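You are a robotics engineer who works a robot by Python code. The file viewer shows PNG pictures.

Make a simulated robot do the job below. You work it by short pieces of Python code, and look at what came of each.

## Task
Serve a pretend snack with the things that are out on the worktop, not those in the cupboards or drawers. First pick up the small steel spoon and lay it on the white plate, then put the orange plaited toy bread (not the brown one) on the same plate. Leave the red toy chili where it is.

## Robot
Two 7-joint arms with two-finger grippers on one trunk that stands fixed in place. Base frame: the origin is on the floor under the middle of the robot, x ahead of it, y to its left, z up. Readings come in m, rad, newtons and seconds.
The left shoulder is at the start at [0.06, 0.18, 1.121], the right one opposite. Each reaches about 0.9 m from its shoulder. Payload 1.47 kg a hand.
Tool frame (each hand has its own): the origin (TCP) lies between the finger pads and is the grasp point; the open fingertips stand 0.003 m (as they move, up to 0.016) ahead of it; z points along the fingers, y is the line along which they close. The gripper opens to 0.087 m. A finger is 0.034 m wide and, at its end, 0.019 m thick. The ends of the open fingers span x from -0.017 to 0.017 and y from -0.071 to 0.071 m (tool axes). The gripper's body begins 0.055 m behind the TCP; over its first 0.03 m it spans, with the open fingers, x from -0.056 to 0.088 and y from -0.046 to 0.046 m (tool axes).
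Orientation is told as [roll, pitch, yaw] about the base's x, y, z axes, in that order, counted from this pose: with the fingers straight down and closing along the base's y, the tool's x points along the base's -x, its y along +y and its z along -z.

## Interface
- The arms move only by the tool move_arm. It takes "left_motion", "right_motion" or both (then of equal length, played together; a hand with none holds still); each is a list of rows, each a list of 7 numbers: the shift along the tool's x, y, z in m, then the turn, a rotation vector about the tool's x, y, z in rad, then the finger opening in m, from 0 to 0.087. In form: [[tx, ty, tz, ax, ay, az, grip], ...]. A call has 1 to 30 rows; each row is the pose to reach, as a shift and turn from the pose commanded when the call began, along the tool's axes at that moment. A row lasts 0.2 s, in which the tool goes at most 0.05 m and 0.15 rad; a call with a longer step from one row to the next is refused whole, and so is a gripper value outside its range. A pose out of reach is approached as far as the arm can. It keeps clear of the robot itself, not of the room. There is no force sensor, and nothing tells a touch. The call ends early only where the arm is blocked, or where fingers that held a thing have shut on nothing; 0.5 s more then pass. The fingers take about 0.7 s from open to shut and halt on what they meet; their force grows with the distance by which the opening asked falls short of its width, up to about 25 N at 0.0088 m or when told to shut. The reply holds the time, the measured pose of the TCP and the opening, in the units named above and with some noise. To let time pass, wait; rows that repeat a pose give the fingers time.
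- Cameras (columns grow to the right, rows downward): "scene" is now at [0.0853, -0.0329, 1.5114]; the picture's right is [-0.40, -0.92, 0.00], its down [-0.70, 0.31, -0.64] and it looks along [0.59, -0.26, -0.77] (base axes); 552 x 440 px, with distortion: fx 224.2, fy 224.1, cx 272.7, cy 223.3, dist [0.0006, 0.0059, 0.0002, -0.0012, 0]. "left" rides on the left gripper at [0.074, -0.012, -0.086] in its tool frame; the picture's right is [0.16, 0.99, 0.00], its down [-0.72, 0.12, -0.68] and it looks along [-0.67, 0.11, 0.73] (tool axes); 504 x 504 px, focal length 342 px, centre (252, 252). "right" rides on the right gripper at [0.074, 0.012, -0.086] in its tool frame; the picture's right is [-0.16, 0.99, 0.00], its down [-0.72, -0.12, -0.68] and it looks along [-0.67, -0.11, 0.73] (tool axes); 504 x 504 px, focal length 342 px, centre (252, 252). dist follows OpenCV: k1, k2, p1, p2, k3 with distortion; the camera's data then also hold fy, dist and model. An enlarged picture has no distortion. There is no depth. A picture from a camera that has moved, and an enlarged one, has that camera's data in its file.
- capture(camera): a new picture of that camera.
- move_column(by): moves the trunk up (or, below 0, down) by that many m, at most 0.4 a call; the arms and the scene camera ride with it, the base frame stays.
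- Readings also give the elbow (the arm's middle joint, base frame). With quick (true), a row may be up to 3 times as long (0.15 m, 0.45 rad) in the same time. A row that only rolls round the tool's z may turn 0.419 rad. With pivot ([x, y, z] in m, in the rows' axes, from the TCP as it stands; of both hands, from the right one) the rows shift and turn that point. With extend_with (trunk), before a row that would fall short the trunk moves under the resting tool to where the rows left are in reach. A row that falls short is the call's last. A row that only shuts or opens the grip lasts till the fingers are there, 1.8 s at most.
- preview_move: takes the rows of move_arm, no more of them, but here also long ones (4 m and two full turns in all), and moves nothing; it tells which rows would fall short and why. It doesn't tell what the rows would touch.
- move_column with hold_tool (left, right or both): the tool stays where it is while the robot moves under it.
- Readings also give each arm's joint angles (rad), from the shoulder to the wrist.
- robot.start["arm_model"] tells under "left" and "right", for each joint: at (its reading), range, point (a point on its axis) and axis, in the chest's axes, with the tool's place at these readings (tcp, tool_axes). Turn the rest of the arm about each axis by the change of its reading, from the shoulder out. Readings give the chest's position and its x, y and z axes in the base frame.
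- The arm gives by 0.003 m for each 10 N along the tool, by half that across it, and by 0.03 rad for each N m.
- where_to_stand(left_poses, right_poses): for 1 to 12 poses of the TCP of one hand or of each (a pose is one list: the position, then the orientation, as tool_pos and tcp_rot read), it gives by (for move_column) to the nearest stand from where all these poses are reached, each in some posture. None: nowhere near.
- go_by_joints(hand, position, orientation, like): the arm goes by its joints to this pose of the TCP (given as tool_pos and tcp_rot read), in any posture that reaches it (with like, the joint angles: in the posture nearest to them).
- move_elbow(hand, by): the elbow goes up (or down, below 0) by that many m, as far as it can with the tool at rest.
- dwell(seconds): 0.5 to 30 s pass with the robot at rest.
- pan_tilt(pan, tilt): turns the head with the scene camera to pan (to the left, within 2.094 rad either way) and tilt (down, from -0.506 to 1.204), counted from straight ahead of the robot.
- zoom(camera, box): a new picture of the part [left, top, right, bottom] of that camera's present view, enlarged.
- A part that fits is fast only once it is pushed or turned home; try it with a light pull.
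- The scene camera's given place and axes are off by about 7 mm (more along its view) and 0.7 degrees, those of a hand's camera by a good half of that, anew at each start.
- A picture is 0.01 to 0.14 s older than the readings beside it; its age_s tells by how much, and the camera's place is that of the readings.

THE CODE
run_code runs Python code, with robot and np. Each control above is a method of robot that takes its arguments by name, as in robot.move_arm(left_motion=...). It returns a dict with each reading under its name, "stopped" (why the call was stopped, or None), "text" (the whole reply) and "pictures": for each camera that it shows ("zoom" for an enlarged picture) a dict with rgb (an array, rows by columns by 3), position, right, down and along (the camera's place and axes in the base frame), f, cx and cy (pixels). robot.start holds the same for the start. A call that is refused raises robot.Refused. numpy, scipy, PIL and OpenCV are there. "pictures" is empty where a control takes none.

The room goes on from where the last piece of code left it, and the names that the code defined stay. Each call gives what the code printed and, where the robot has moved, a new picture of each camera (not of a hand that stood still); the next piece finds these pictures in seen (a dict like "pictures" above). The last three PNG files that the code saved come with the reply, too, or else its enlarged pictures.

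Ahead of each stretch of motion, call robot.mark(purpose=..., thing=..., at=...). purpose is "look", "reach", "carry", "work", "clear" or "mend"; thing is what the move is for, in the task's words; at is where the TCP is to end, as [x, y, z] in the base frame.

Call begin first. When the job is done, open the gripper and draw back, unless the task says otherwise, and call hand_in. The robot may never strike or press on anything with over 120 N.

Request:
begin()

```text
The code runs in /workdir/runs/start0.
t: 0.0
left_tool_pos: [0.4642, -0.0076, 1.2152]
left_tcp_rot: [0.0, 0.002, 0.0]
left_finger_gap: 0.0868
left_joint angles: [-0.586, 0.386, 0.01, 1.653, -0.302, 1.316, 0.705]
left_elbow: [0.2029, 0.2015, 1.4544]
right_tool_pos: [0.2756, -0.4101, 1.1352]
right_tcp_rot: [0.0, 0.001, 0.0]
right_finger_gap: 0.0867
right_joint angles: [0.398, -0.29, -0.157, 2.227, -0.396, 1.045, -0.377]
right_elbow: [-0.0039, -0.2834, 1.4674]
trunk travel left (down, up): [-0.12, 0.11]
chest position: [0.0314, 0.0002, 1.1212]
chest axes: [[1.0, 0.0, 0.0], [0.0, 1.0, 0.0], [0.0, 0.0, 1.0]]
head pan, tilt: [-0.412, 0.874]
at 0 s; pictures: scene, right, left
```

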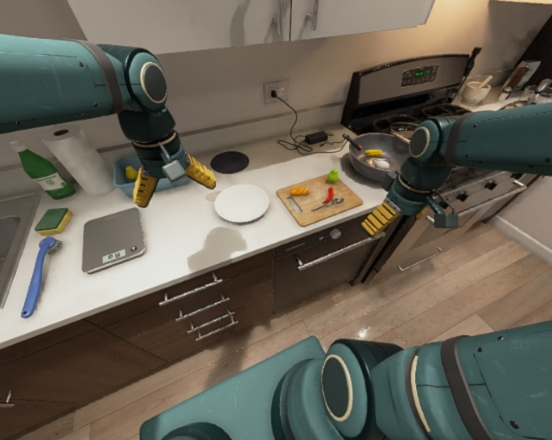

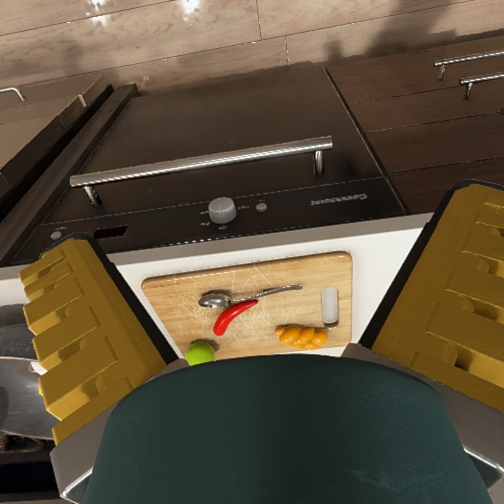

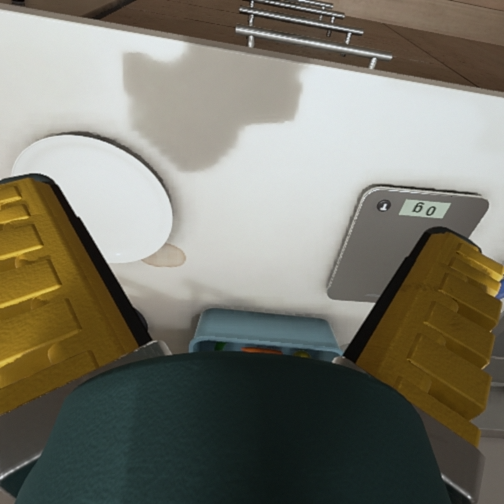

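```python
from PIL import Image
print({k:(v if k not in('pictures','arm_model','text') else '...') for k,v in robot.start.items()})
P0=robot.start['pictures']
for k,v in P0.items(): print(k,{a:b for a,b in v.items() if a!='rgb'})
print(robot.start['arm_model'])
z1=robot.zoom(camera='scene',box=[265,150,375,238])['pictures']['zoom']
z2=robot.zoom(camera='right',box=[170,230,350,410])['pictures']['zoom']
z3=robot.zoom(camera='scene',box=[100,110,300,270])['pictures']['zoom']
for z in (z1,z2,z3): print(z['rgb'].shape,{a:b for a,b in z.items() if a!='rgb'})
```

```text
{'stopped': None, 'text': '...', 't': 0.0, 'left_tool_pos': [0.4642, -0.0076, 1.2152], 'left_tcp_rot': [0.0, 0.002, 0.0], 'left_finger_gap': 0.0868, 'left_joint angles': [-0.586, 0.386, 0.01, 1.653, -0.302, 1.316, 0.705], 'left_elbow': [0.2029, 0.2015, 1.4544], 'right_tool_pos': [0.2756, -0.4101, 1.1352], 'right_tcp_rot': [0.0, 0.001, 0.0], 'right_finger_gap': 0.0867, 'right_joint angles': [0.398, -0.29, -0.157, 2.227, -0.396, 1.045, -0.377], 'right_elbow': [-0.0039, -0.2834, 1.4674], 'trunk travel left (down, up)': [-0.12, 0.11], 'chest position': [0.0314, 0.0002, 1.1212], 'chest axes': [[1.0, 0.0, 0.0], [0.0, 1.0, 0.0], [0.0, 0.0, 1.0]], 'head pan, tilt': [-0.412, 0.874], 'pictures': '...', 'arm_model': '...'}
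scene {'position': array([ 0.0853, -0.0329,  1.5114]), 'right': array([-0.4011, -0.916 ,  0.    ]), 'down': array([-0.7025,  0.3076, -0.6418]), 'along': array([ 0.588 , -0.2574, -0.7668]), 'f': 224.2, 'cx': 272.7, 'cy': 223.3, 'fy': 224.1, 'dist': array([ 0.0006,  0.0059,  0.0002, -0.0012,  0.    ]), 'model': 'radial', 'age_s': 0.029}
right {'position': array([ 0.2   , -0.3971,  1.221 ]), 'right': array([1.588e-01, 9.873e-01, 8.000e-04]), 'down': array([ 0.7244, -0.1171,  0.6794]), 'along': array([ 0.6709, -0.1074, -0.7338]), 'f': 342.1, 'cx': 252.0, 'cy': 252.0, 'age_s': 0.037}
left {'position': array([ 0.3898, -0.0182,  1.3008]), 'right': array([-0.1594,  0.9872,  0.    ]), 'down': array([0.724 , 0.1169, 0.6798]), 'along': array([ 0.6712,  0.1083, -0.7334]), 'f': 342.1, 'cx': 252.0, 'cy': 252.0, 'age_s': 0.023}
{'left': {'at': [-0.5873, 0.38642, 0.0096, 1.6523, -0.30124, 1.31668, 0.70441], 'range': [[-2.25147, 2.25147], [-1.46608, 2.05949], [-2.56563, 2.56563], [0.03491, 2.56563], [-2.86234, 2.86234], [-2.00713, 2.00713], [-3.00197, 3.00197]], 'point': [[0.03, 0.1229, -0.1556], [0.03, 0.1797, 0.0], [0.0643, 0.193, 0.1028], [0.1729, 0.2007, 0.3362], [0.2663, 0.1359, 0.3439], [0.4348, -0.0072, 0.2864], [0.4348, -0.0072, 0.2164]], 'axis': [[0.0, 0.3429, 0.9394], [0.5541, 0.782, -0.2854], [-0.3137, -0.1215, -0.9417], [0.5615, 0.7761, -0.2872], [-0.7376, 0.6267, 0.2514], [0.6475, 0.7621, 0.0], [0.0, 0.0, 1.0]], 'slides': [False, False, False, False, False, False, False], 'tcp': [0.4348, -0.0072, 0.094], 'tool_axes': [[-1.0, -0.0001, 0.0], [-0.0001, 1.0, 0.0], [0.0, 0.0, -1.0]]}, 'right': {'at': [0.39794, -0.28938, -0.15638, 2.22791, -0.39654, 1.04493, -0.37769], 'range': [[-2.25147, 2.25147], [-1.46608, 2.05949], [-2.56563, 2.56563], [0.03491, 2.56563], [-2.86234, 2.86234],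 [-2.00713, 2.00713], [-3.00197, 3.00197]], 'point': [[0.03, -0.1229, -0.1556], [0.03, -0.1797, 0.0], [0.0013, -0.2042, 0.1025], [-0.0353, -0.2831, 0.3449], [0.062, -0.3373, 0.3209], [0.2457, -0.4102, 0.2061], [0.2457, -0.4102, 0.1361]], 'axis': [[0.0, 0.3429, -0.9394], [0.3875, 0.866, 0.3161], [-0.263, -0.2248, 0.9383], [0.5204, 0.7858, 0.3342], [0.8039, -0.3189, -0.502], [0.3688, 0.9295, 0.0001], [0.0, 0.0002, -1.0]], 'slides': [False, False, False, False, False, False, False], 'tcp': [0.2457, -0.4102, 0.0137], 'tool_axes': [[-1.0, 0.0, 0.0], [0.0, 1.0, 0.0001], [0.0, 0.0002, -1.0]]}}
(443, 552, 3) {'position': array([ 0.0853, -0.0329,  1.5114]), 'right': array([-0.4011, -0.916 ,  0.    ]), 'down': array([-0.7025,  0.3076, -0.6418]), 'along': array([ 0.588 , -0.2574, -0.7668]), 'f': 1124.0, 'cx': 38.6, 'cy': 368.4, 'age_s': 0.029}
(504, 504, 3) {'position': array([ 0.2   , -0.3971,  1.221 ]), 'right': array([1.588e-01, 9.873e-01, 8.000e-04]), 'down': array([ 0.7244, -0.1171,  0.6794]), 'along': array([ 0.6709, -0.1074, -0.7338]), 'f': 957.8, 'cx': 229.6, 'cy': 61.6, 'age_s': 0.037}
(443, 552, 3) {'position': array([ 0.0853, -0.0329,  1.5114]), 'right': array([-0.4011, -0.916 ,  0.    ]), 'down': array([-0.7025,  0.3076, -0.6418]), 'along': array([ 0.588 , -0.2574, -0.7668]), 'f': 620.3, 'cx': 475.7, 'cy': 313.4, 'age_s': 0.029}
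at 0 s; pictures: 002_zoom.png, 003_zoom.png, 004_zoom.png
```

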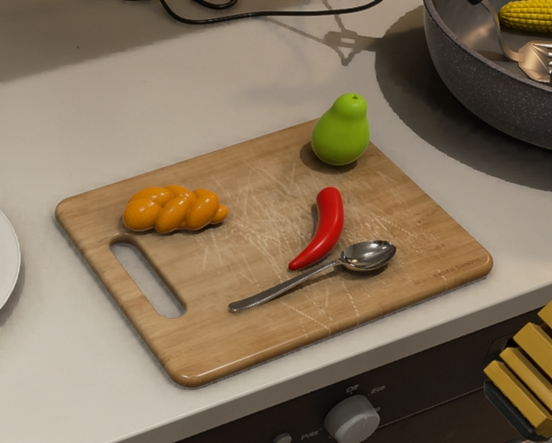

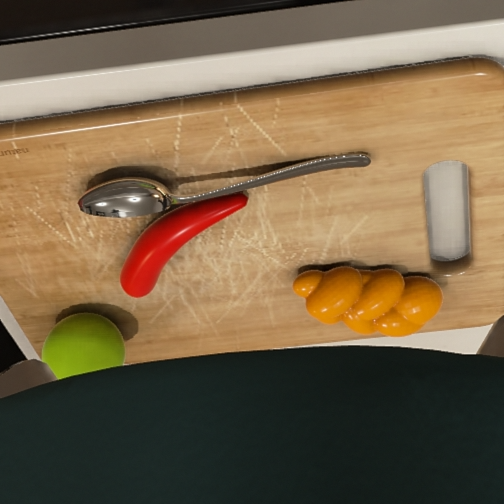

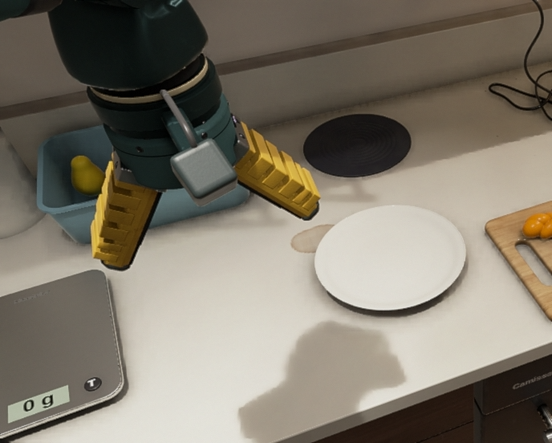

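```python
def ray(p,u,v):
    d=p['along']+p['right']*(u-p['cx'])/p['f']+p['down']*(v-p['cy'])/p.get('fy',p['f'])
    return np.array(p['position']),d/np.linalg.norm(d)
def tri(*obs):
    A=np.zeros((3,3));b=np.zeros(3);rs=[ray(*o) for o in obs]
    for o,d in rs:
        M=np.eye(3)-np.outer(d,d);A+=M;b+=M@o
    x=np.linalg.solve(A,b)
    return x.round(4),[round(float(np.linalg.norm(np.cross(x-o,d))),4) for o,d in rs]
def onz(p,u,v,z):
    o,d=ray(p,u,v);return (o+d*(z-o[2])/d[2]).round(4)
def proj(p,x):
    d=np.array(x)-p['position'];w=d@p['along']
    return np.array([p['cx']+p['f']*(d@p['right'])/w,p['cy']+p.get('fy',p['f'])*(d@p['down'])/w])
print('handle end',tri((z1,230,307),(z2,369,159)))
print('bowl tip',tri((z1,395,248),(z2,79,205)))
print('chili tip',tri((z1,290,267),(z2,247,198)))
print('bread tip',tri((z1,227,213),(z2,294,285)))
print('slot',tri((z1,176,317),(z2,447,161)))
z4=robot.zoom(camera='scene',box=[335,115,425,187])['pictures']['zoom']
z5=robot.zoom(camera='left',box=[0,110,200,310])['pictures']['zoom']
z6=robot.zoom(camera='scene',box=[420,40,552,145])['pictures']['zoom']
```

```text
handle end (array([ 0.5418, -0.3844,  0.9195]), [0.0045, 0.0045])
bowl tip (array([ 0.5343, -0.5194,  0.9344]), [0.0058, 0.0058])
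chili tip (array([ 0.5568, -0.4441,  0.9229]), [0.0047, 0.0047])
bread tip (array([ 0.6232, -0.4285,  0.9285]), [0.0059, 0.0059])
slot (array([ 0.5539, -0.3473,  0.9143]), [0.0054, 0.0054])
at 0 s; pictures: 005_zoom.png, 006_zoom.png, 007_zoom.png
```

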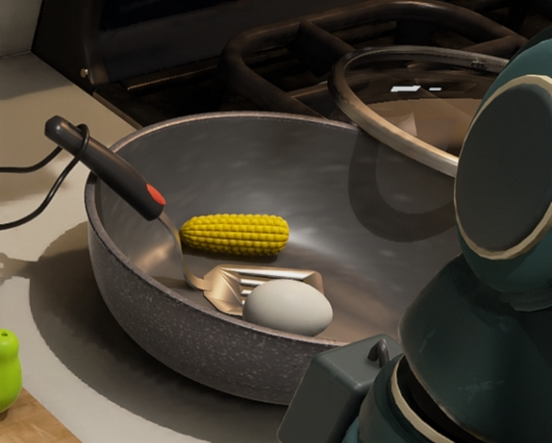

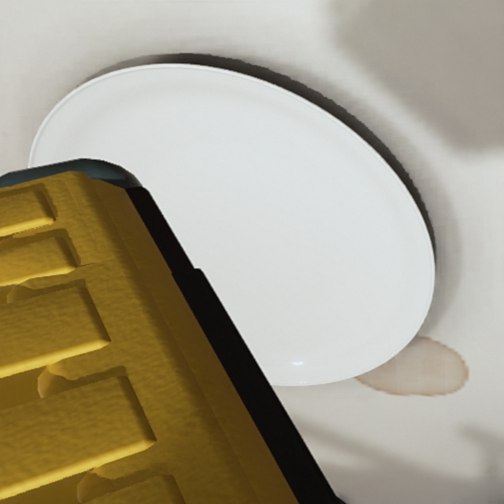

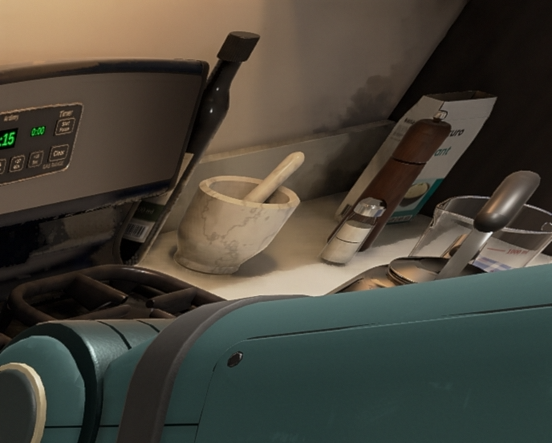

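```python
print('stain',tri((z3,291,243),(z5,468,372)))
print('scale btn',tri((z3,93,384),(P0['left'],384,206)))
from scipy.optimize import least_squares
pl3=[(315,262),(330,230),(360,211),(397,205),(440,214),(466,250),(455,283),(420,305),(380,310),(340,300),(322,282)]
pl5=[(30,160),(45,120),(90,80),(165,63),(250,77),(330,118),(400,185),(434,270),(420,332),(370,372),(305,385)]
for z in (0.91,0.92,0.93,0.94):
  for p,pts in ((z3,pl3),(z5,pl5)):
    X=np.array([onz(p,u,v,z)[:2] for u,v in pts])
    r=least_squares(lambda c:np.linalg.norm(X-c[:2],axis=1)-c[2],[.6,-.2,.1])
    print(z,r.x.round(4),np.abs(r.fun).max().round(4))
for z in (0.91,0.92,0.93):
    print(z,[onz(z2,*uv,z) for uv in ((369,159),(247,186),(170,203),(79,205),(247,198),(294,285),(442,300))])
z7=robot.zoom(camera='scene',box=[205,172,280,232])['pictures']['zoom']
z8=robot.zoom(camera='right',box=[195,250,310,365])['pictures']['zoom']
z9=robot.zoom(camera='scene',box=[285,172,350,224])['pictures']['zoom']
```

```text
stain (array([ 0.7447, -0.054 ,  0.9358]), [0.0064, 0.0064])
scale btn (array([0.6507, 0.2232, 0.882 ]), [0.0009, 0.0009])
0.91 [ 0.6913 -0.1719  0.1031] 0.0012
0.91 [ 0.7022 -0.1895  0.1064] 0.0015
0.92 [ 0.6812 -0.1696  0.1014] 0.0012
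0.92 [ 0.6942 -0.1851  0.1036] 0.0015
0.93 [ 0.6712 -0.1673  0.0997] 0.0013
0.93 [ 0.6862 -0.1808  0.1009] 0.0014
0.94 [ 0.6611 -0.165   0.098 ] 0.0012
0.94 [ 0.6782 -0.1764  0.0982] 0.0013
0.91 [array([ 0.5592, -0.3857,  0.91  ]), array([ 0.5699, -0.4475,  0.91  ]), array([ 0.577 , -0.4885,  0.91  ]), array([ 0.5711, -0.5349,  0.91  ]), array([ 0.5793, -0.4489,  0.91  ]), array([ 0.6598, -0.434 ,  0.91  ]), array([ 0.6883, -0.3517,  0.91  ])]
0.92 [array([ 0.5477, -0.3861,  0.92  ]), array([ 0.558 , -0.4459,  0.92  ]), array([ 0.5649, -0.4855,  0.92  ]), array([ 0.5592, -0.5305,  0.92  ]), array([ 0.5671, -0.4473,  0.92  ]), array([ 0.645 , -0.4329,  0.92  ]), array([ 0.6726, -0.3532,  0.92  ])]
0.93 [array([ 0.5361, -0.3864,  0.93  ]), array([ 0.5461, -0.4443,  0.93  ]), array([ 0.5527, -0.4826,  0.93  ]), array([ 0.5472, -0.5261,  0.93  ]), array([ 0.5549, -0.4456,  0.93  ]), array([ 0.6302, -0.4317,  0.93  ]), array([ 0.6569, -0.3546,  0.93  ])]
at 0 s; pictures: 008_zoom.png, 009_zoom.png, 010_zoom.png
```

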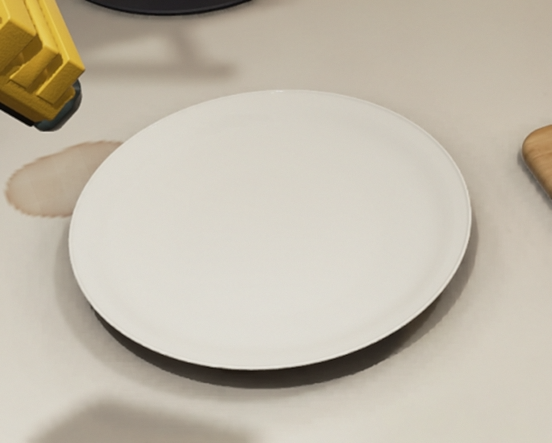

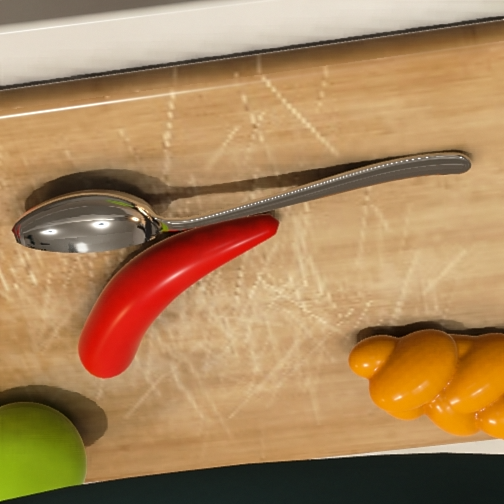

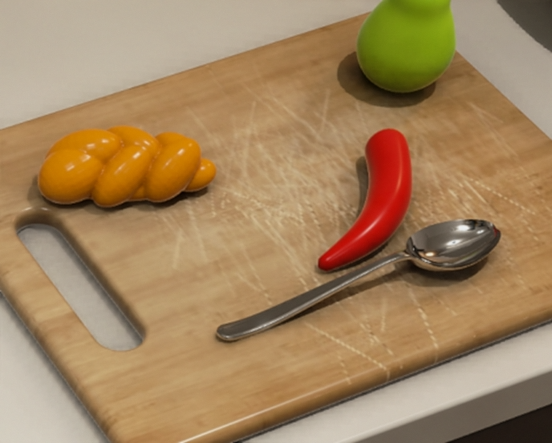

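```python
from scipy.spatial.transform import Rotation as Ro, Slerp
from scipy.interpolate import CubicSpline, PchipInterpolator
R0=np.diag([-1.,1,-1])
def Rm(rpy): return Ro.from_euler('xyz',rpy).as_matrix()@R0
cmd={'p':np.array([0.2756,-0.4101,1.1352]),'R':Rm([0,0,0]),'g':0.087}
def rows_from(poses,c=None):
    c=c or cmd
    return [[*(c['R'].T@(np.array(p)-c['p'])).tolist(),*Ro.from_matrix(c['R'].T@R).as_rotvec().tolist(),float(g)] for p,R,g in poses]
def bez(ctrl,s):
    P=[np.array(c,float) for c in ctrl]
    while len(P)>1: P=[a*(1-s)+b*s for a,b in zip(P[:-1],P[1:])]
    return P[0]
def path(ctrl,R1,g1,n,c=None,rot=(0,1),grip=(0,1)):
    c=c or cmd
    ctrl=[c['p']]+list(ctrl)
    ss=np.linspace(0,1,300);pts=np.array([bez(ctrl,s) for s in ss])
    L=np.r_[0,np.cumsum(np.linalg.norm(np.diff(pts,axis=0),axis=1))]
    sl=Slerp([0,1],Ro.from_matrix([c['R'],R1]));out=[]
    for i in range(1,n+1):
        t=i/n;e=0.35*t+0.65*(3*t*t-2*t**3)
        s=np.interp(e*L[-1],L,ss)
        a=np.clip((e-rot[0])/(rot[1]-rot[0]),0,1);b=np.clip((e-grip[0])/(grip[1]-grip[0]),0,1)
        out.append((bez(ctrl,s),sl(a).as_matrix(),c['g']+(g1-c['g'])*b))
    return out
def go(poses):
    global last
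    r=robot.move_arm(right_motion=rows_from(poses))
    cmd['p'],cmd['R'],cmd['g']=np.array(poses[-1][0],float),poses[-1][1],poses[-1][2]
    last=r
    print({k:r[k] for k in ('stopped','t','right_tool_pos','right_tcp_rot','right_finger_gap','right_joint angles','right_elbow','chest position')})
    return r
Rg=Rm([0,0,np.radians(87)])
pp=path([[0.48,-0.408,1.125],[0.548,-0.408,1.07],[0.548,-0.408,1.0]],Rg,0.04,15)
print(robot.preview_move(right_motion=rows_from(pp+[([0.548,-0.408,0.93],Rg,0.04),([0.548,-0.408,1.0],Rg,0.04),([0.66,-0.135,1.0],Rg,0.04),([0.66,-0.135,0.93],Rg,0.04),([0.65,-0.39,1.0],Rg,0.04),([0.65,-0.39,0.93],Rg,0.04),([0.725,-0.18,1.0],Rg,0.04),([0.725,-0.18,0.93],Rg,0.04)]))['text'])
```

```text
every row is in reach
at 0 s; pictures: scene
```

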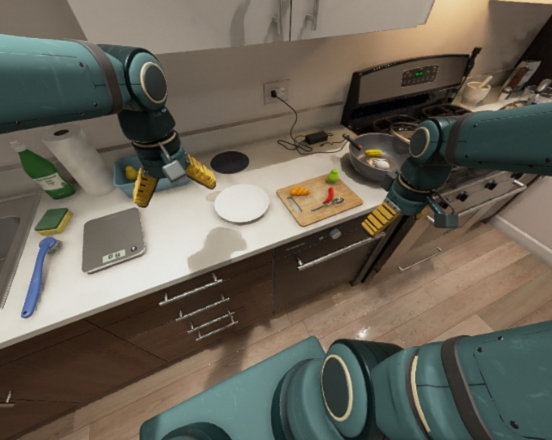

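```python
robot.mark(purpose='reach',thing='small steel spoon',at=[0.548,-0.408,0.93])
r=go(pp)
A=robot.capture(camera='right')['pictures']['right']
print({a:b for a,b in A.items() if a!='rgb'})
```

```text
{'stopped': None, 't': 3.5, 'right_tool_pos': [0.5476, -0.4082, 0.9995], 'right_tcp_rot': [0.003, 0.001, 1.517], 'right_finger_gap': 0.042, 'right_joint angles': [0.379, 0.541, 0.009, 1.592, -0.419, 0.923, -1.646], 'right_elbow': [0.2653, -0.3537, 1.3659], 'chest position': [0.0313, 0.0003, 1.1212]}
{'position': array([ 0.5303, -0.4807,  1.0865]), 'right': array([-9.773e-01,  2.118e-01,  3.000e-04]), 'down': array([0.1553, 0.7155, 0.681 ]), 'along': array([ 0.144 ,  0.6657, -0.7322]), 'f': 342.1, 'cx': 252.0, 'cy': 252.0, 'age_s': 0.025}
at 4 s; pictures: scene, right
```

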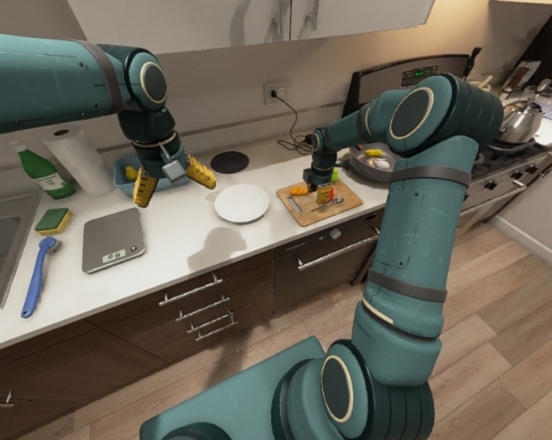

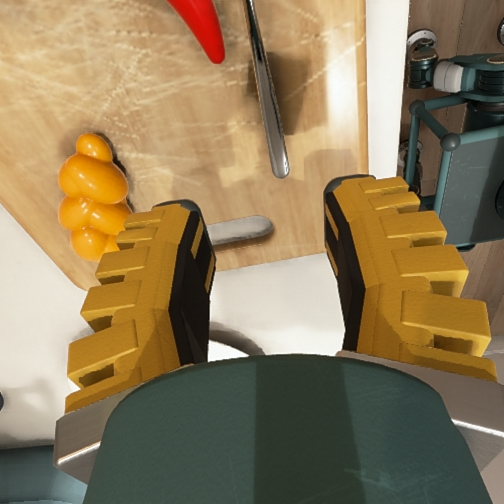

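```python
a1=robot.zoom(camera='right',box=[140,0,390,250])['pictures']['zoom']
a2=robot.zoom(camera='right',box=[20,110,200,290])['pictures']['zoom']
s1=robot.zoom(camera='scene',box=[280,160,365,228])['pictures']['zoom']
print('handle end',tri((A,282,177),(z8,471,164)),tri((A,282,177),(z9,216,333)))
print('chili tip',tri((A,219,63),(z8,279,224)),tri((A,219,63),(z9,319,264)))
print('bread tip',tri((A,89,133),(z8,349,358)),tri((A,89,133),(z9,216,171)))
print('TCP px',proj(A,r['right_tool_pos']))
```

```text
handle end (array([ 0.535 , -0.3866,  0.9312]), [0.0011, 0.0011]) (array([ 0.5358, -0.3799,  0.9193]), [0.0011, 0.0011])
chili tip (array([ 0.5517, -0.4453,  0.933 ]), [0.0008, 0.0008]) (array([ 0.5542, -0.4423,  0.919 ]), [0.001, 0.001])
bread tip (array([ 0.6154, -0.4318,  0.9391]), [0.0009, 0.0009]) (array([ 0.6231, -0.4278,  0.9233]), [0.0007, 0.0007])
TCP px [247.28380446 237.99222166]
at 4 s; pictures: 016_zoom.png, 017_zoom.png, 018_zoom.png
```

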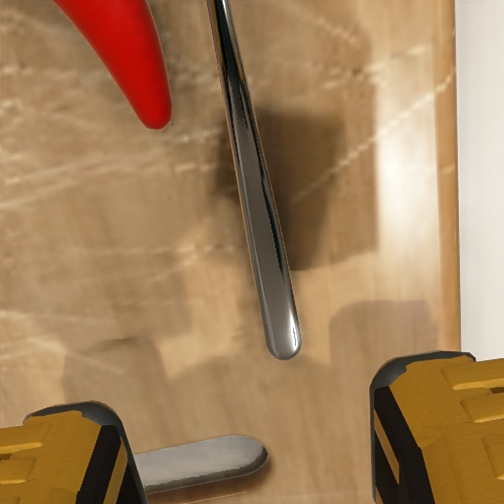

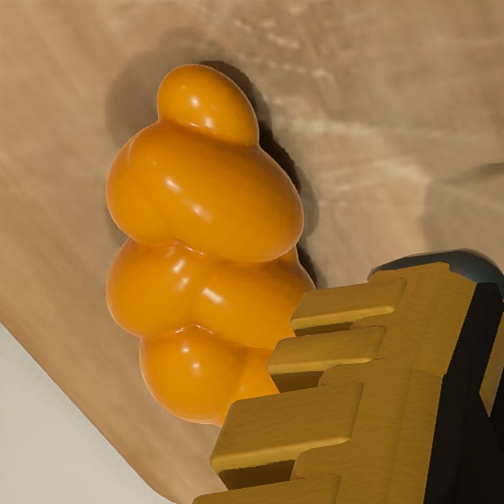

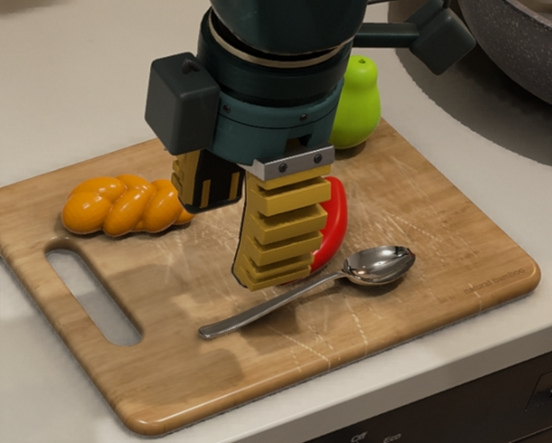

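```python
import cv2
def ortho(p,z,x0=0.47,x1=0.73,y0=-0.60,y1=-0.30,res=0.0004):
    xs=np.arange(x1,x0,-res);ys=np.arange(y1,y0,-res)
    Y,X=np.meshgrid(ys,xs)
    d=np.stack([X,Y,np.full_like(X,z)],-1)-p['position']
    w=d@p['along'];u=p['cx']+p['f']*(d@p['right'])/w;v=p['cy']+p.get('fy',p['f'])*(d@p['down'])/w
    return cv2.remap(p['rgb'],u.astype('f4'),v.astype('f4'),cv2.INTER_CUBIC),u,v
a3=robot.zoom(camera='right',box=[0,0,200,200])['pictures']['zoom']
a4=robot.zoom(camera='right',box=[200,0,420,220])['pictures']['zoom']
a5=robot.zoom(camera='right',box=[120,130,440,450])['pictures']['zoom']
ims=[ortho(p,0.927)[0] for p in (z2,A,z1)]
Image.fromarray(np.hstack(ims[:2])).save('o1.png');Image.fromarray(ims[2]).save('o2.png')
Image.fromarray(a5['rgb']).resize((1008,1008),Image.LANCZOS).save('o3.png')
```

```text
at 4 s; pictures: o1.png, o2.png, o3.png
```

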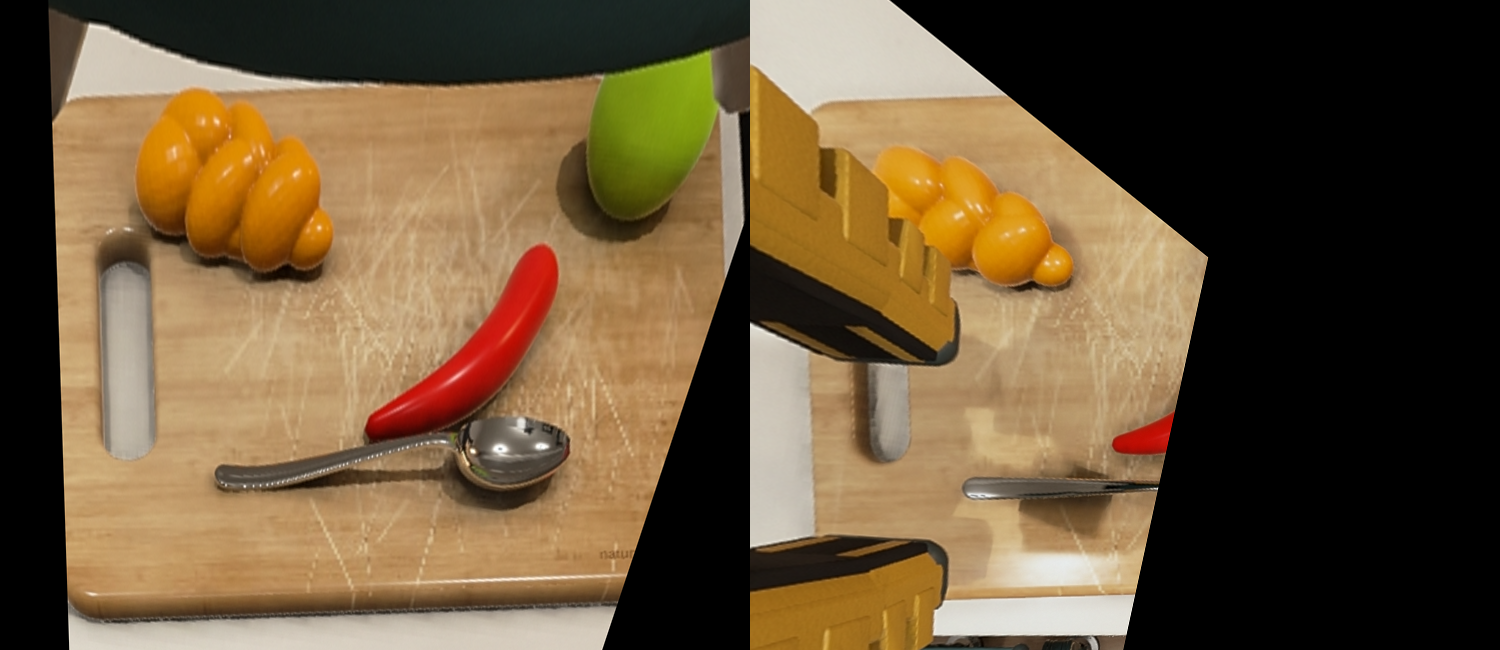

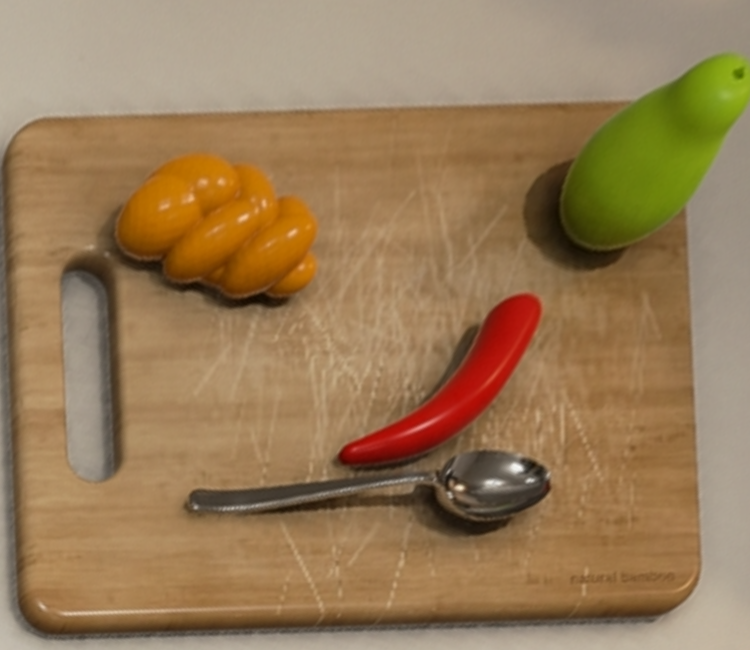

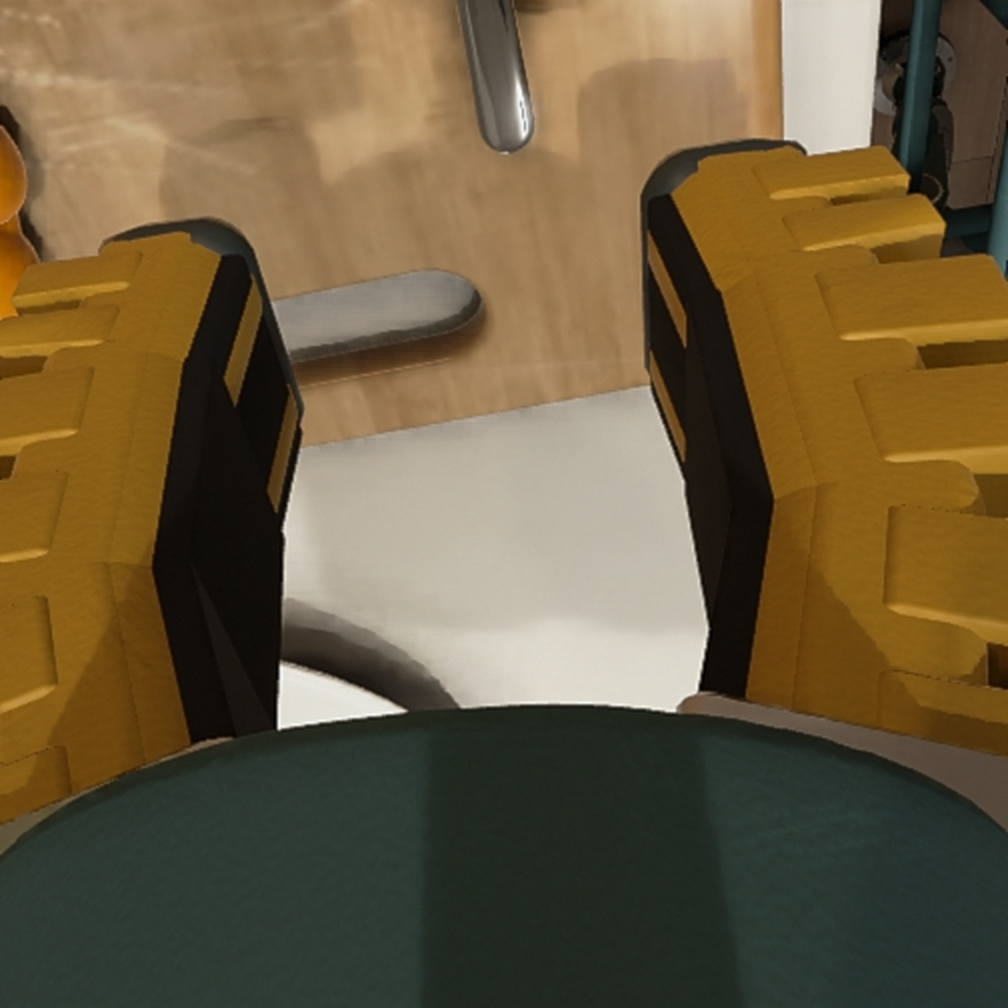

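```python
def hp(im):
    g=im[...,2].astype('f4')+im[...,1].astype('f4');g=np.log(g+20)
    return cv2.GaussianBlur(g,(0,0),1.3)-cv2.GaussianBlur(g,(0,0),6)
def woodmask(im):
    h=cv2.cvtColor(im,cv2.COLOR_RGB2HSV)
    m=(h[...,0]>10)&(h[...,0]<26)&(h[...,1]>55)&(h[...,1]<165)&(h[...,2]>100)
    return cv2.erode(m.astype('u1'),np.ones((9,9),'u1'))
def match(p,q,z=0.927,W=26,S=50,th=0.6,step=20,**kw):
    I,u,v=ortho(p,z,**kw);J,u2,v2=ortho(q,z,**kw);a,b=hp(I),hp(J);m=woodmask(I);m2=woodmask(J);out=[]
    for i in range(W+S,I.shape[0]-W-S,step):
        for j in range(W+S,I.shape[1]-W-S,step):
            if m[i-W:i+W+1,j-W:j+W+1].mean()<0.995: continue
            T=a[i-W:i+W+1,j-W:j+W+1]
            gx,gy=np.gradient(T);ev=np.linalg.eigvalsh([[np.mean(gx*gx),np.mean(gx*gy)],[np.mean(gx*gy),np.mean(gy*gy)]])
            if ev[0]/ev[1]<0.2: continue
            c=cv2.matchTemplate(b[i-W-S:i+W+S+1,j-W-S:j+W+S+1],T,cv2.TM_CCOEFF_NORMED)
            k=np.unravel_index(c.argmax(),c.shape)
            if c[k]<th: continue
            i2,j2=i+k[0]-S,j+k[1]-S
            if m2[i2-W:i2+W+1,j2-W:j2+W+1].mean()<0.97: continue
            out.append((u[i,j],v[i,j],u2[i2,j2],v2[i2,j2],i,j,i2,j2,c[k]))
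    out=np.array(out)
    if len(out)>5:
        H,inl=cv2.estimateAffine2D(out[:,4:6].astype('f4').copy(),out[:,6:8].astype('f4').copy(),ransacReprojThreshold=2.0)
        out=out[inl.ravel()>0]
    return out
M=[]
for (p,cp),(q,cq) in (((z8,'r'),(A,'r')),((z9,'s'),(A,'r')),((z8,'r'),(z9,'s'))):
    o=match(p,q,x0=0.45);print(len(o),(o[:,6:8]-o[:,4:6]).mean(0),(o[:,6:8]-o[:,4:6]).std(0),o[:,4:6].min(0),o[:,4:6].max(0));M.append((p,cp,q,cq,o))
f1=robot.zoom(camera='right',box=[100,150,460,400])['pictures']['zoom'];print(f1['rgb'].shape,f1['f'],f1['cx'],f1['cy'])
fl=robot.zoom(camera='right',box=[90,180,240,330])['pictures']['zoom']
fr=robot.zoom(camera='right',box=[310,155,460,305])['pictures']['zoom']
```

```text
46 [8.69565217 0.2173913 ] [0.54651326 0.6888252 ] [236. 236.] [416. 396.]
51 [-15.8627451   30.74509804] [0.34411625 0.55459355] [276. 156.] [476. 376.]
121 [ 25.00826446 -31.11570248] [0.99996585 1.39177087] [116. 236.] [556. 536.]
(504, 504, 3) 478.9 212.8 219.8
at 4 s; pictures: 022_zoom.png, 023_zoom.png, 024_zoom.png
```

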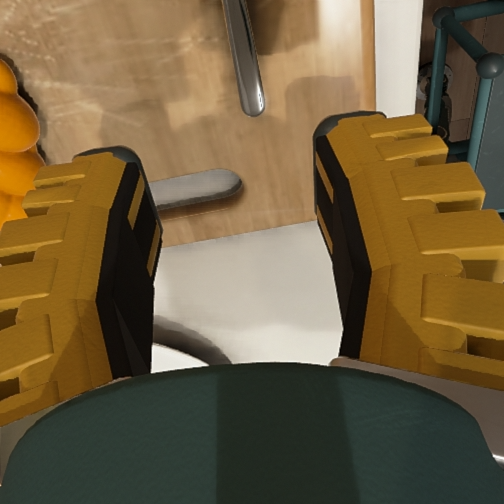

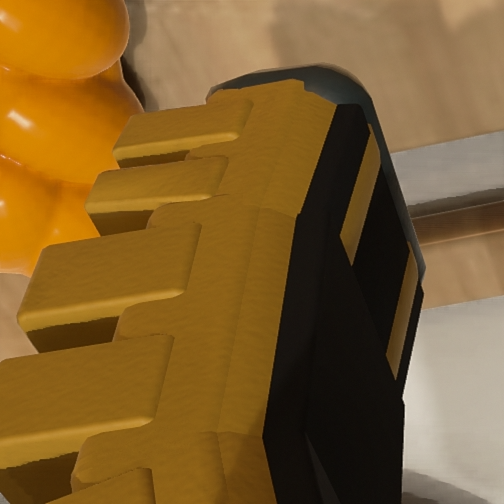

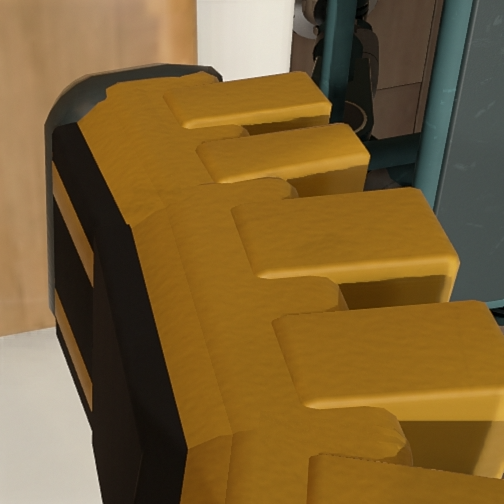

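```python
def adj(p,e):
    B=np.stack([p['right'],p['down'],p['along']],1);q=dict(p)
    q['position']=p['position']+B@e[:3];B2=B@Ro.from_rotvec(e[3:6]).as_matrix()
    q['right'],q['down'],q['along']=B2.T;return q
def planepts(p,u,v,z):
    d=p['along'][None]+np.outer((u-p['cx'])/p['f'],p['right'])+np.outer((v-p['cy'])/p['f'],p['down'])
    return p['position']+d*((z-p['position'][2])/d[:,2])[:,None]
def intool(p,rd):
    R=Rm(rd['right_tcp_rot']);q=dict(p);q['position']=R.T@(p['position']-np.array(rd['right_tool_pos']))
    for k in('right','down','along'):q[k]=R.T@p[k]
    return q
print({k:intool(fl,r)[k].round(4) for k in('position','right','down','along')})
nom=intool(P0['right'],robot.start);print({k:nom[k].round(4) for k in('position','right','down','along')})
nom['position']=np.array([0.074,0.012,-0.086])
def T(p):
    q=dict(p)
    for k in('position','right','down','along'):q[k]=nom[k]
    return q
sym=[((337,104),(78,123)),((297,215),(131,226)),((263,435),(188,449)),((131,116),(306,71)),((201,224),(232,207)),((173,336),(273,319)),((43,247),(417,187)),((352,265),(93,287)),((396,379),(92,413)),((411,243),(56,300)),((371,125),(53,157))]
def symres(e):
    L,Rr=adj(T(fl),e),adj(T(fr),e);res=[];pts=[];m=np.array([1,-1,1.])
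    for a,b in sym:
        o1,d1=ray(L,*a);o2,d2=ray(Rr,*b);o1=o1*m;d1=d1*m
        n=np.cross(d1,d2);res.append((o1-o2)@n/np.linalg.norm(n))
        t=np.linalg.lstsq(np.stack([d1,-d2],1),o2-o1,rcond=None)[0];pts.append(o2+d2*t[1])
    return np.array(res),np.array(pts)
print(symres(np.zeros(6))[1].round(4))
def F(x):
    E={'r':x[:6],'s':x[6:12]};zb=x[12];res=[x[:3]/0.003,x[3:6]/0.005,x[6:9]/0.006,x[9:12]/0.009]
    for p,cp,q,cq,o in M:
        d=planepts(adj(p,E[cp]),o[:,0],o[:,1],zb)-planepts(adj(q,E[cq]),o[:,2],o[:,3],zb)
        d=d[:,:2];mu=d.mean(0)
        res+= [mu/0.001,((d-mu)/0.0006).ravel()]
    sr,pts=symres(E['r']);res.append(sr/0.0004);res.append([(pts[7:,1].mean()-0.0215)/0.001,(pts[7:,0].mean())/0.001])
    return np.concatenate(res)
sol=least_squares(F,np.r_[np.zeros(12),0.925],x_scale=0.003)
print(sol.x.round(4),sol.cost,np.sqrt(np.diag(np.linalg.inv(sol.jac.T@sol.jac))).round(4))
er,es,zb=sol.x[:6],sol.x[6:12],sol.x[12]
print(symres(er)[1].round(4))
c=lambda p:adj(p,er);s=lambda p:adj(p,es)
print('handle end',tri((c(A),282,177),(c(z8),471,164),(s(z9),216,333)))
print('chili tip',tri((c(A),219,63),(c(z8),279,224),(s(z9),319,264)))
print('bread tip',tri((c(A),89,133),(c(z8),349,358),(s(z9),216,171)))
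```

```text
{'position': array([ 0.0734,  0.0136, -0.0869]), 'right': array([-0.1589,  0.9873,  0.0025]), 'down': array([-0.7221, -0.1146, -0.6821]), 'along': array([-0.6732, -0.1102,  0.7312])}
{'position': array([ 0.0757,  0.013 , -0.0857]), 'right': array([-0.1588,  0.9873, -0.001 ]), 'down': array([-0.7237, -0.1171, -0.6801]), 'along': array([-0.6716, -0.1074,  0.7331])}
[[-0.0284  0.038   0.0642]
 [-0.0292  0.0408  0.039 ]
 [-0.0309  0.0393  0.0003]
 [-0.0243  0.0711  0.0637]
 [-0.0247  0.0528  0.0349]
 [-0.0254  0.0521  0.0141]
 [-0.0226  0.0745  0.0318]
 [-0.0405  0.036   0.04  ]
 [-0.0686  0.0362  0.0408]
 [-0.062   0.0338  0.0615]
 [-0.0354  0.0344  0.066 ]]
[-5.700e-03 -2.000e-03 -2.800e-03 -5.000e-04  4.500e-03  2.100e-03
  6.000e-03 -1.500e-03  4.500e-03  9.900e-03  1.900e-03  1.400e-03
  9.237e-01] 32.76205470917771 [0.0003 0.0021 0.0021 0.0011 0.0023 0.0017 0.002  0.0026 0.0032 0.0024
 0.0024 0.0022 0.0029]
[[ 0.0145  0.0236  0.0065]
 [ 0.0146  0.0251 -0.0098]
 [ 0.0146  0.0238 -0.0344]
 [ 0.0165  0.0445  0.007 ]
 [ 0.0173  0.0325 -0.0123]
 [ 0.0174  0.0318 -0.0256]
 [ 0.0182  0.0461 -0.0138]
 [ 0.0076  0.0221 -0.0091]
 [-0.01    0.0224 -0.0084]
 [-0.0063  0.021   0.0048]
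 [ 0.0101  0.0214  0.0077]]
handle end (array([ 0.5392, -0.3884,  0.9262]), [0.0005, 0.0003, 0.0006])
chili tip (array([ 0.5564, -0.4489,  0.9276]), [0.0, 0.0002, 0.0002])
bread tip (array([ 0.6224, -0.4348,  0.9333]), [0.0, 0.0002, 0.0002])
at 4 s; pictures: none, as the robot has not moved
```

```python
print('bowl tip',tri((c(z8),13,234),(s(z9),500,231)))
print('neck',tri((c(z8),165,224),(s(z9),408,256)))
for uv in ((284,345),(268,260),(250,170),(233,80),(218,2)):
    print(uv,[onz(c(a1),*uv,z) for z in (0.927,0.935)])
def onx(p,u,v,x):
    o,d=ray(p,u,v);return (o+d*(x-o[0])/d[0]).round(4)
for uv in ((460,162),(420,164),(380,172),(340,184),(300,197),(260,208),(220,218),(180,225),(85,222),(13,234)):
    print(uv,onx(c(z8),*uv,0.5388))
# fingertip: silhouette of the dark tip in the scene camera
S1=s(s1);Rt=Rm(r['right_tcp_rot']);tp=np.array(r['right_tool_pos'])
im=cv2.resize(s1['rgb'],None,fx=2,fy=2,interpolation=cv2.INTER_CUBIC)
for zz,col in ((0,(0,255,0)),(0.013,(255,0,255))):
    for yy in(-0.021,0.021):
        a,b=[tuple((2*proj(S1,tp+Rt@[xx,yy,zz])).astype(int).tolist()) for xx in(-0.015,0.015)]
        cv2.line(im,a,b,col,1)
Image.fromarray(im).save('o1.png')
im=cv2.resize(f1['rgb'],None,fx=2,fy=2,interpolation=cv2.INTER_CUBIC)
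for zz,col in ((0,(0,255,0)),(0.013,(255,0,255))):
    for yy in(-0.021,0.021):
        a,b=[tuple((2*proj(c(T(f1)),[xx,yy,zz])).astype(int).tolist()) for xx in(-0.015,0.015)]
        cv2.line(im,a,b,col,1)
Image.fromarray(im).save('o2.png')
```

```text
bowl tip (array([ 0.5357, -0.5266,  0.9367]), [0.0006, 0.0006])
neck (array([ 0.5384, -0.4807,  0.937 ]), [0.0004, 0.0004])
(284, 345) [array([ 0.5388, -0.3926,  0.927 ]), array([ 0.5386, -0.3973,  0.935 ])]
(268, 260) [array([ 0.539 , -0.4159,  0.927 ]), array([ 0.5388, -0.4193,  0.935 ])]
(250, 170) [array([ 0.5394, -0.4365,  0.927 ]), array([ 0.5392, -0.4389,  0.935 ])]
(233, 80) [array([ 0.5396, -0.4539,  0.927 ]), array([ 0.5394, -0.4555,  0.935 ])]
(218, 2) [array([ 0.5398, -0.467 ,  0.927 ]), array([ 0.5395, -0.4679,  0.935 ])]
(460, 162) [ 0.5388 -0.3918  0.9254]
(420, 164) [ 0.5388 -0.4036  0.9245]
(380, 172) [ 0.5388 -0.4158  0.9259]
(340, 184) [ 0.5388 -0.428   0.9289]
(300, 197) [ 0.5388 -0.4401  0.9323]
(260, 208) [ 0.5388 -0.4522  0.9349]
(220, 218) [ 0.5388 -0.4642  0.9371]
(180, 225) [ 0.5388 -0.4763  0.9381]
(85, 222) [ 0.5388 -0.5057  0.9331]
(13, 234) [ 0.5388 -0.5279  0.9347]
at 4 s; pictures: o1.png, o2.png
```

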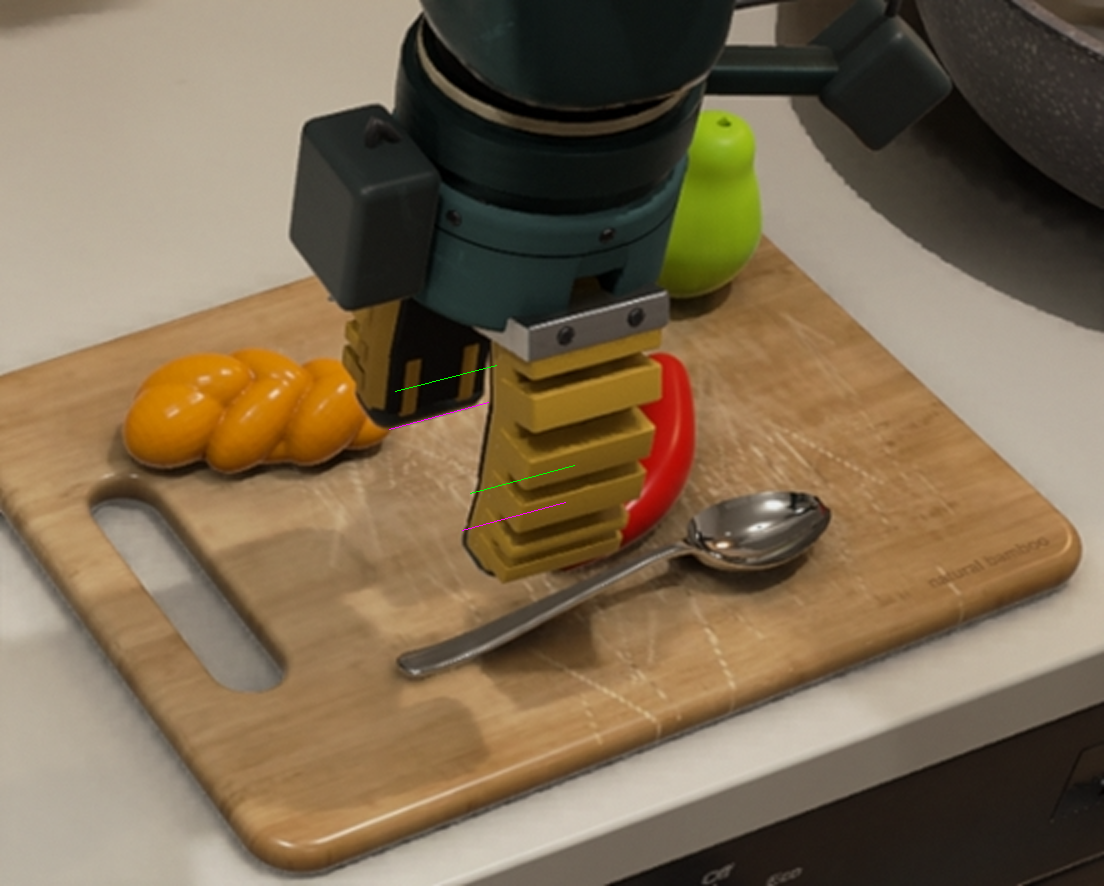

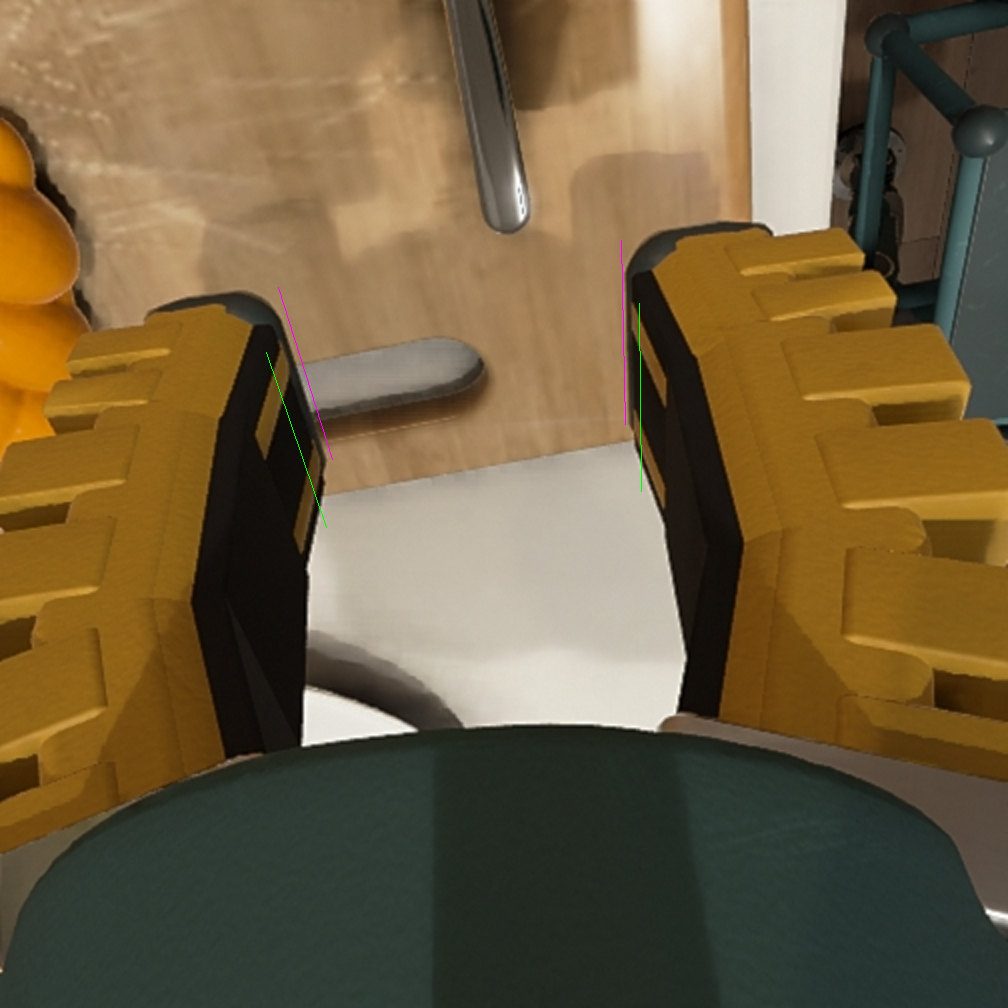

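```python
Rg=Rm([0,0,np.radians(90.3)])
G=np.array([0.5392,-0.424,0.941])
robot.mark(purpose='reach',thing='small steel spoon',at=G.tolist())
rA=r
r=go(path([[0.540,-0.423,0.985],[G[0],G[1],0.965],G],Rg,0.028,7,rot=(0,0.6),grip=(0,0.5)))
b1=robot.zoom(camera='right',box=[110,40,410,340])['pictures']['zoom']
s2=robot.zoom(camera='scene',box=[285,172,350,224])['pictures']['zoom']
```

```text
{'stopped': None, 't': 5.2, 'right_tool_pos': [0.538, -0.4244, 0.9403], 'right_tcp_rot': [0.001, -0.001, 1.577], 'right_finger_gap': 0.0296, 'right_joint angles': [0.443, 0.62, 0.002, 1.618, -0.447, 0.801, -1.721], 'right_elbow': [0.2786, -0.3704, 1.3435], 'chest position': [0.0314, 0.0002, 1.1212]}
at 5 s; pictures: scene, right, 026_zoom.png, 027_zoom.png
```

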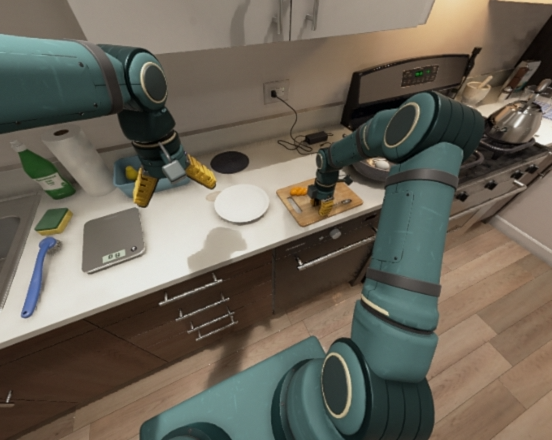

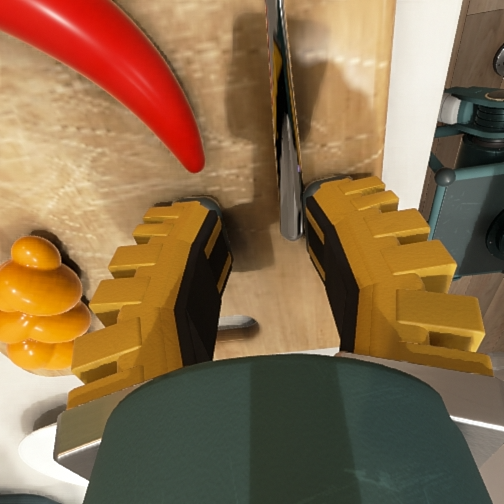

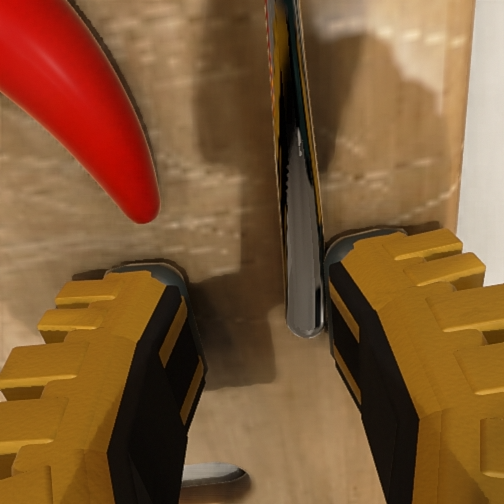

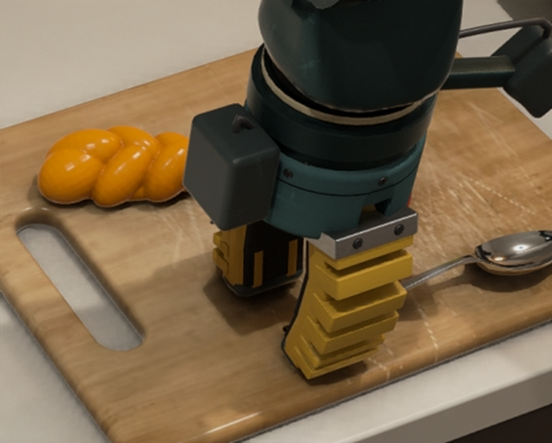

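```python
B=robot.capture(camera='right')['pictures']['right']
s3=robot.zoom(camera='scene',box=[290,172,365,232])['pictures']['zoom']
print('chili tip',onz(c(B),196,172,0.9276))
for uv,z in (((291,240),0.926),((290,200),0.925),((288,150),0.926),((282,80),0.930),((274,2),0.935)):
    print(uv,onz(c(B),*uv,z))
print('chili tri',tri((c(B),196,172),(c(A),219,63),(c(z8),279,224)))
Image.fromarray(np.hstack([ortho(c(B),zb)[0],ortho(s(s3),zb)[0]])).save('o1.png')
Image.fromarray(np.hstack([ortho(c(A),zb)[0],ortho(s(z1),zb)[0]])).save('o2.png')
Image.fromarray(s3['rgb']).save('o3.png')
```

```text
chili tip [ 0.5569 -0.449   0.9276]
(291, 240) [ 0.5282 -0.413   0.926 ]
(290, 200) [ 0.5271 -0.4313  0.925 ]
(288, 150) [ 0.5263 -0.4513  0.926 ]
(282, 80) [ 0.5264 -0.4736  0.93  ]
(274, 2) [ 0.5269 -0.4914  0.935 ]
chili tri (array([ 0.5567, -0.4489,  0.9272]), [0.0004, 0.0003, 0.0001])
at 5 s; pictures: o1.png, o2.png, o3.png
```

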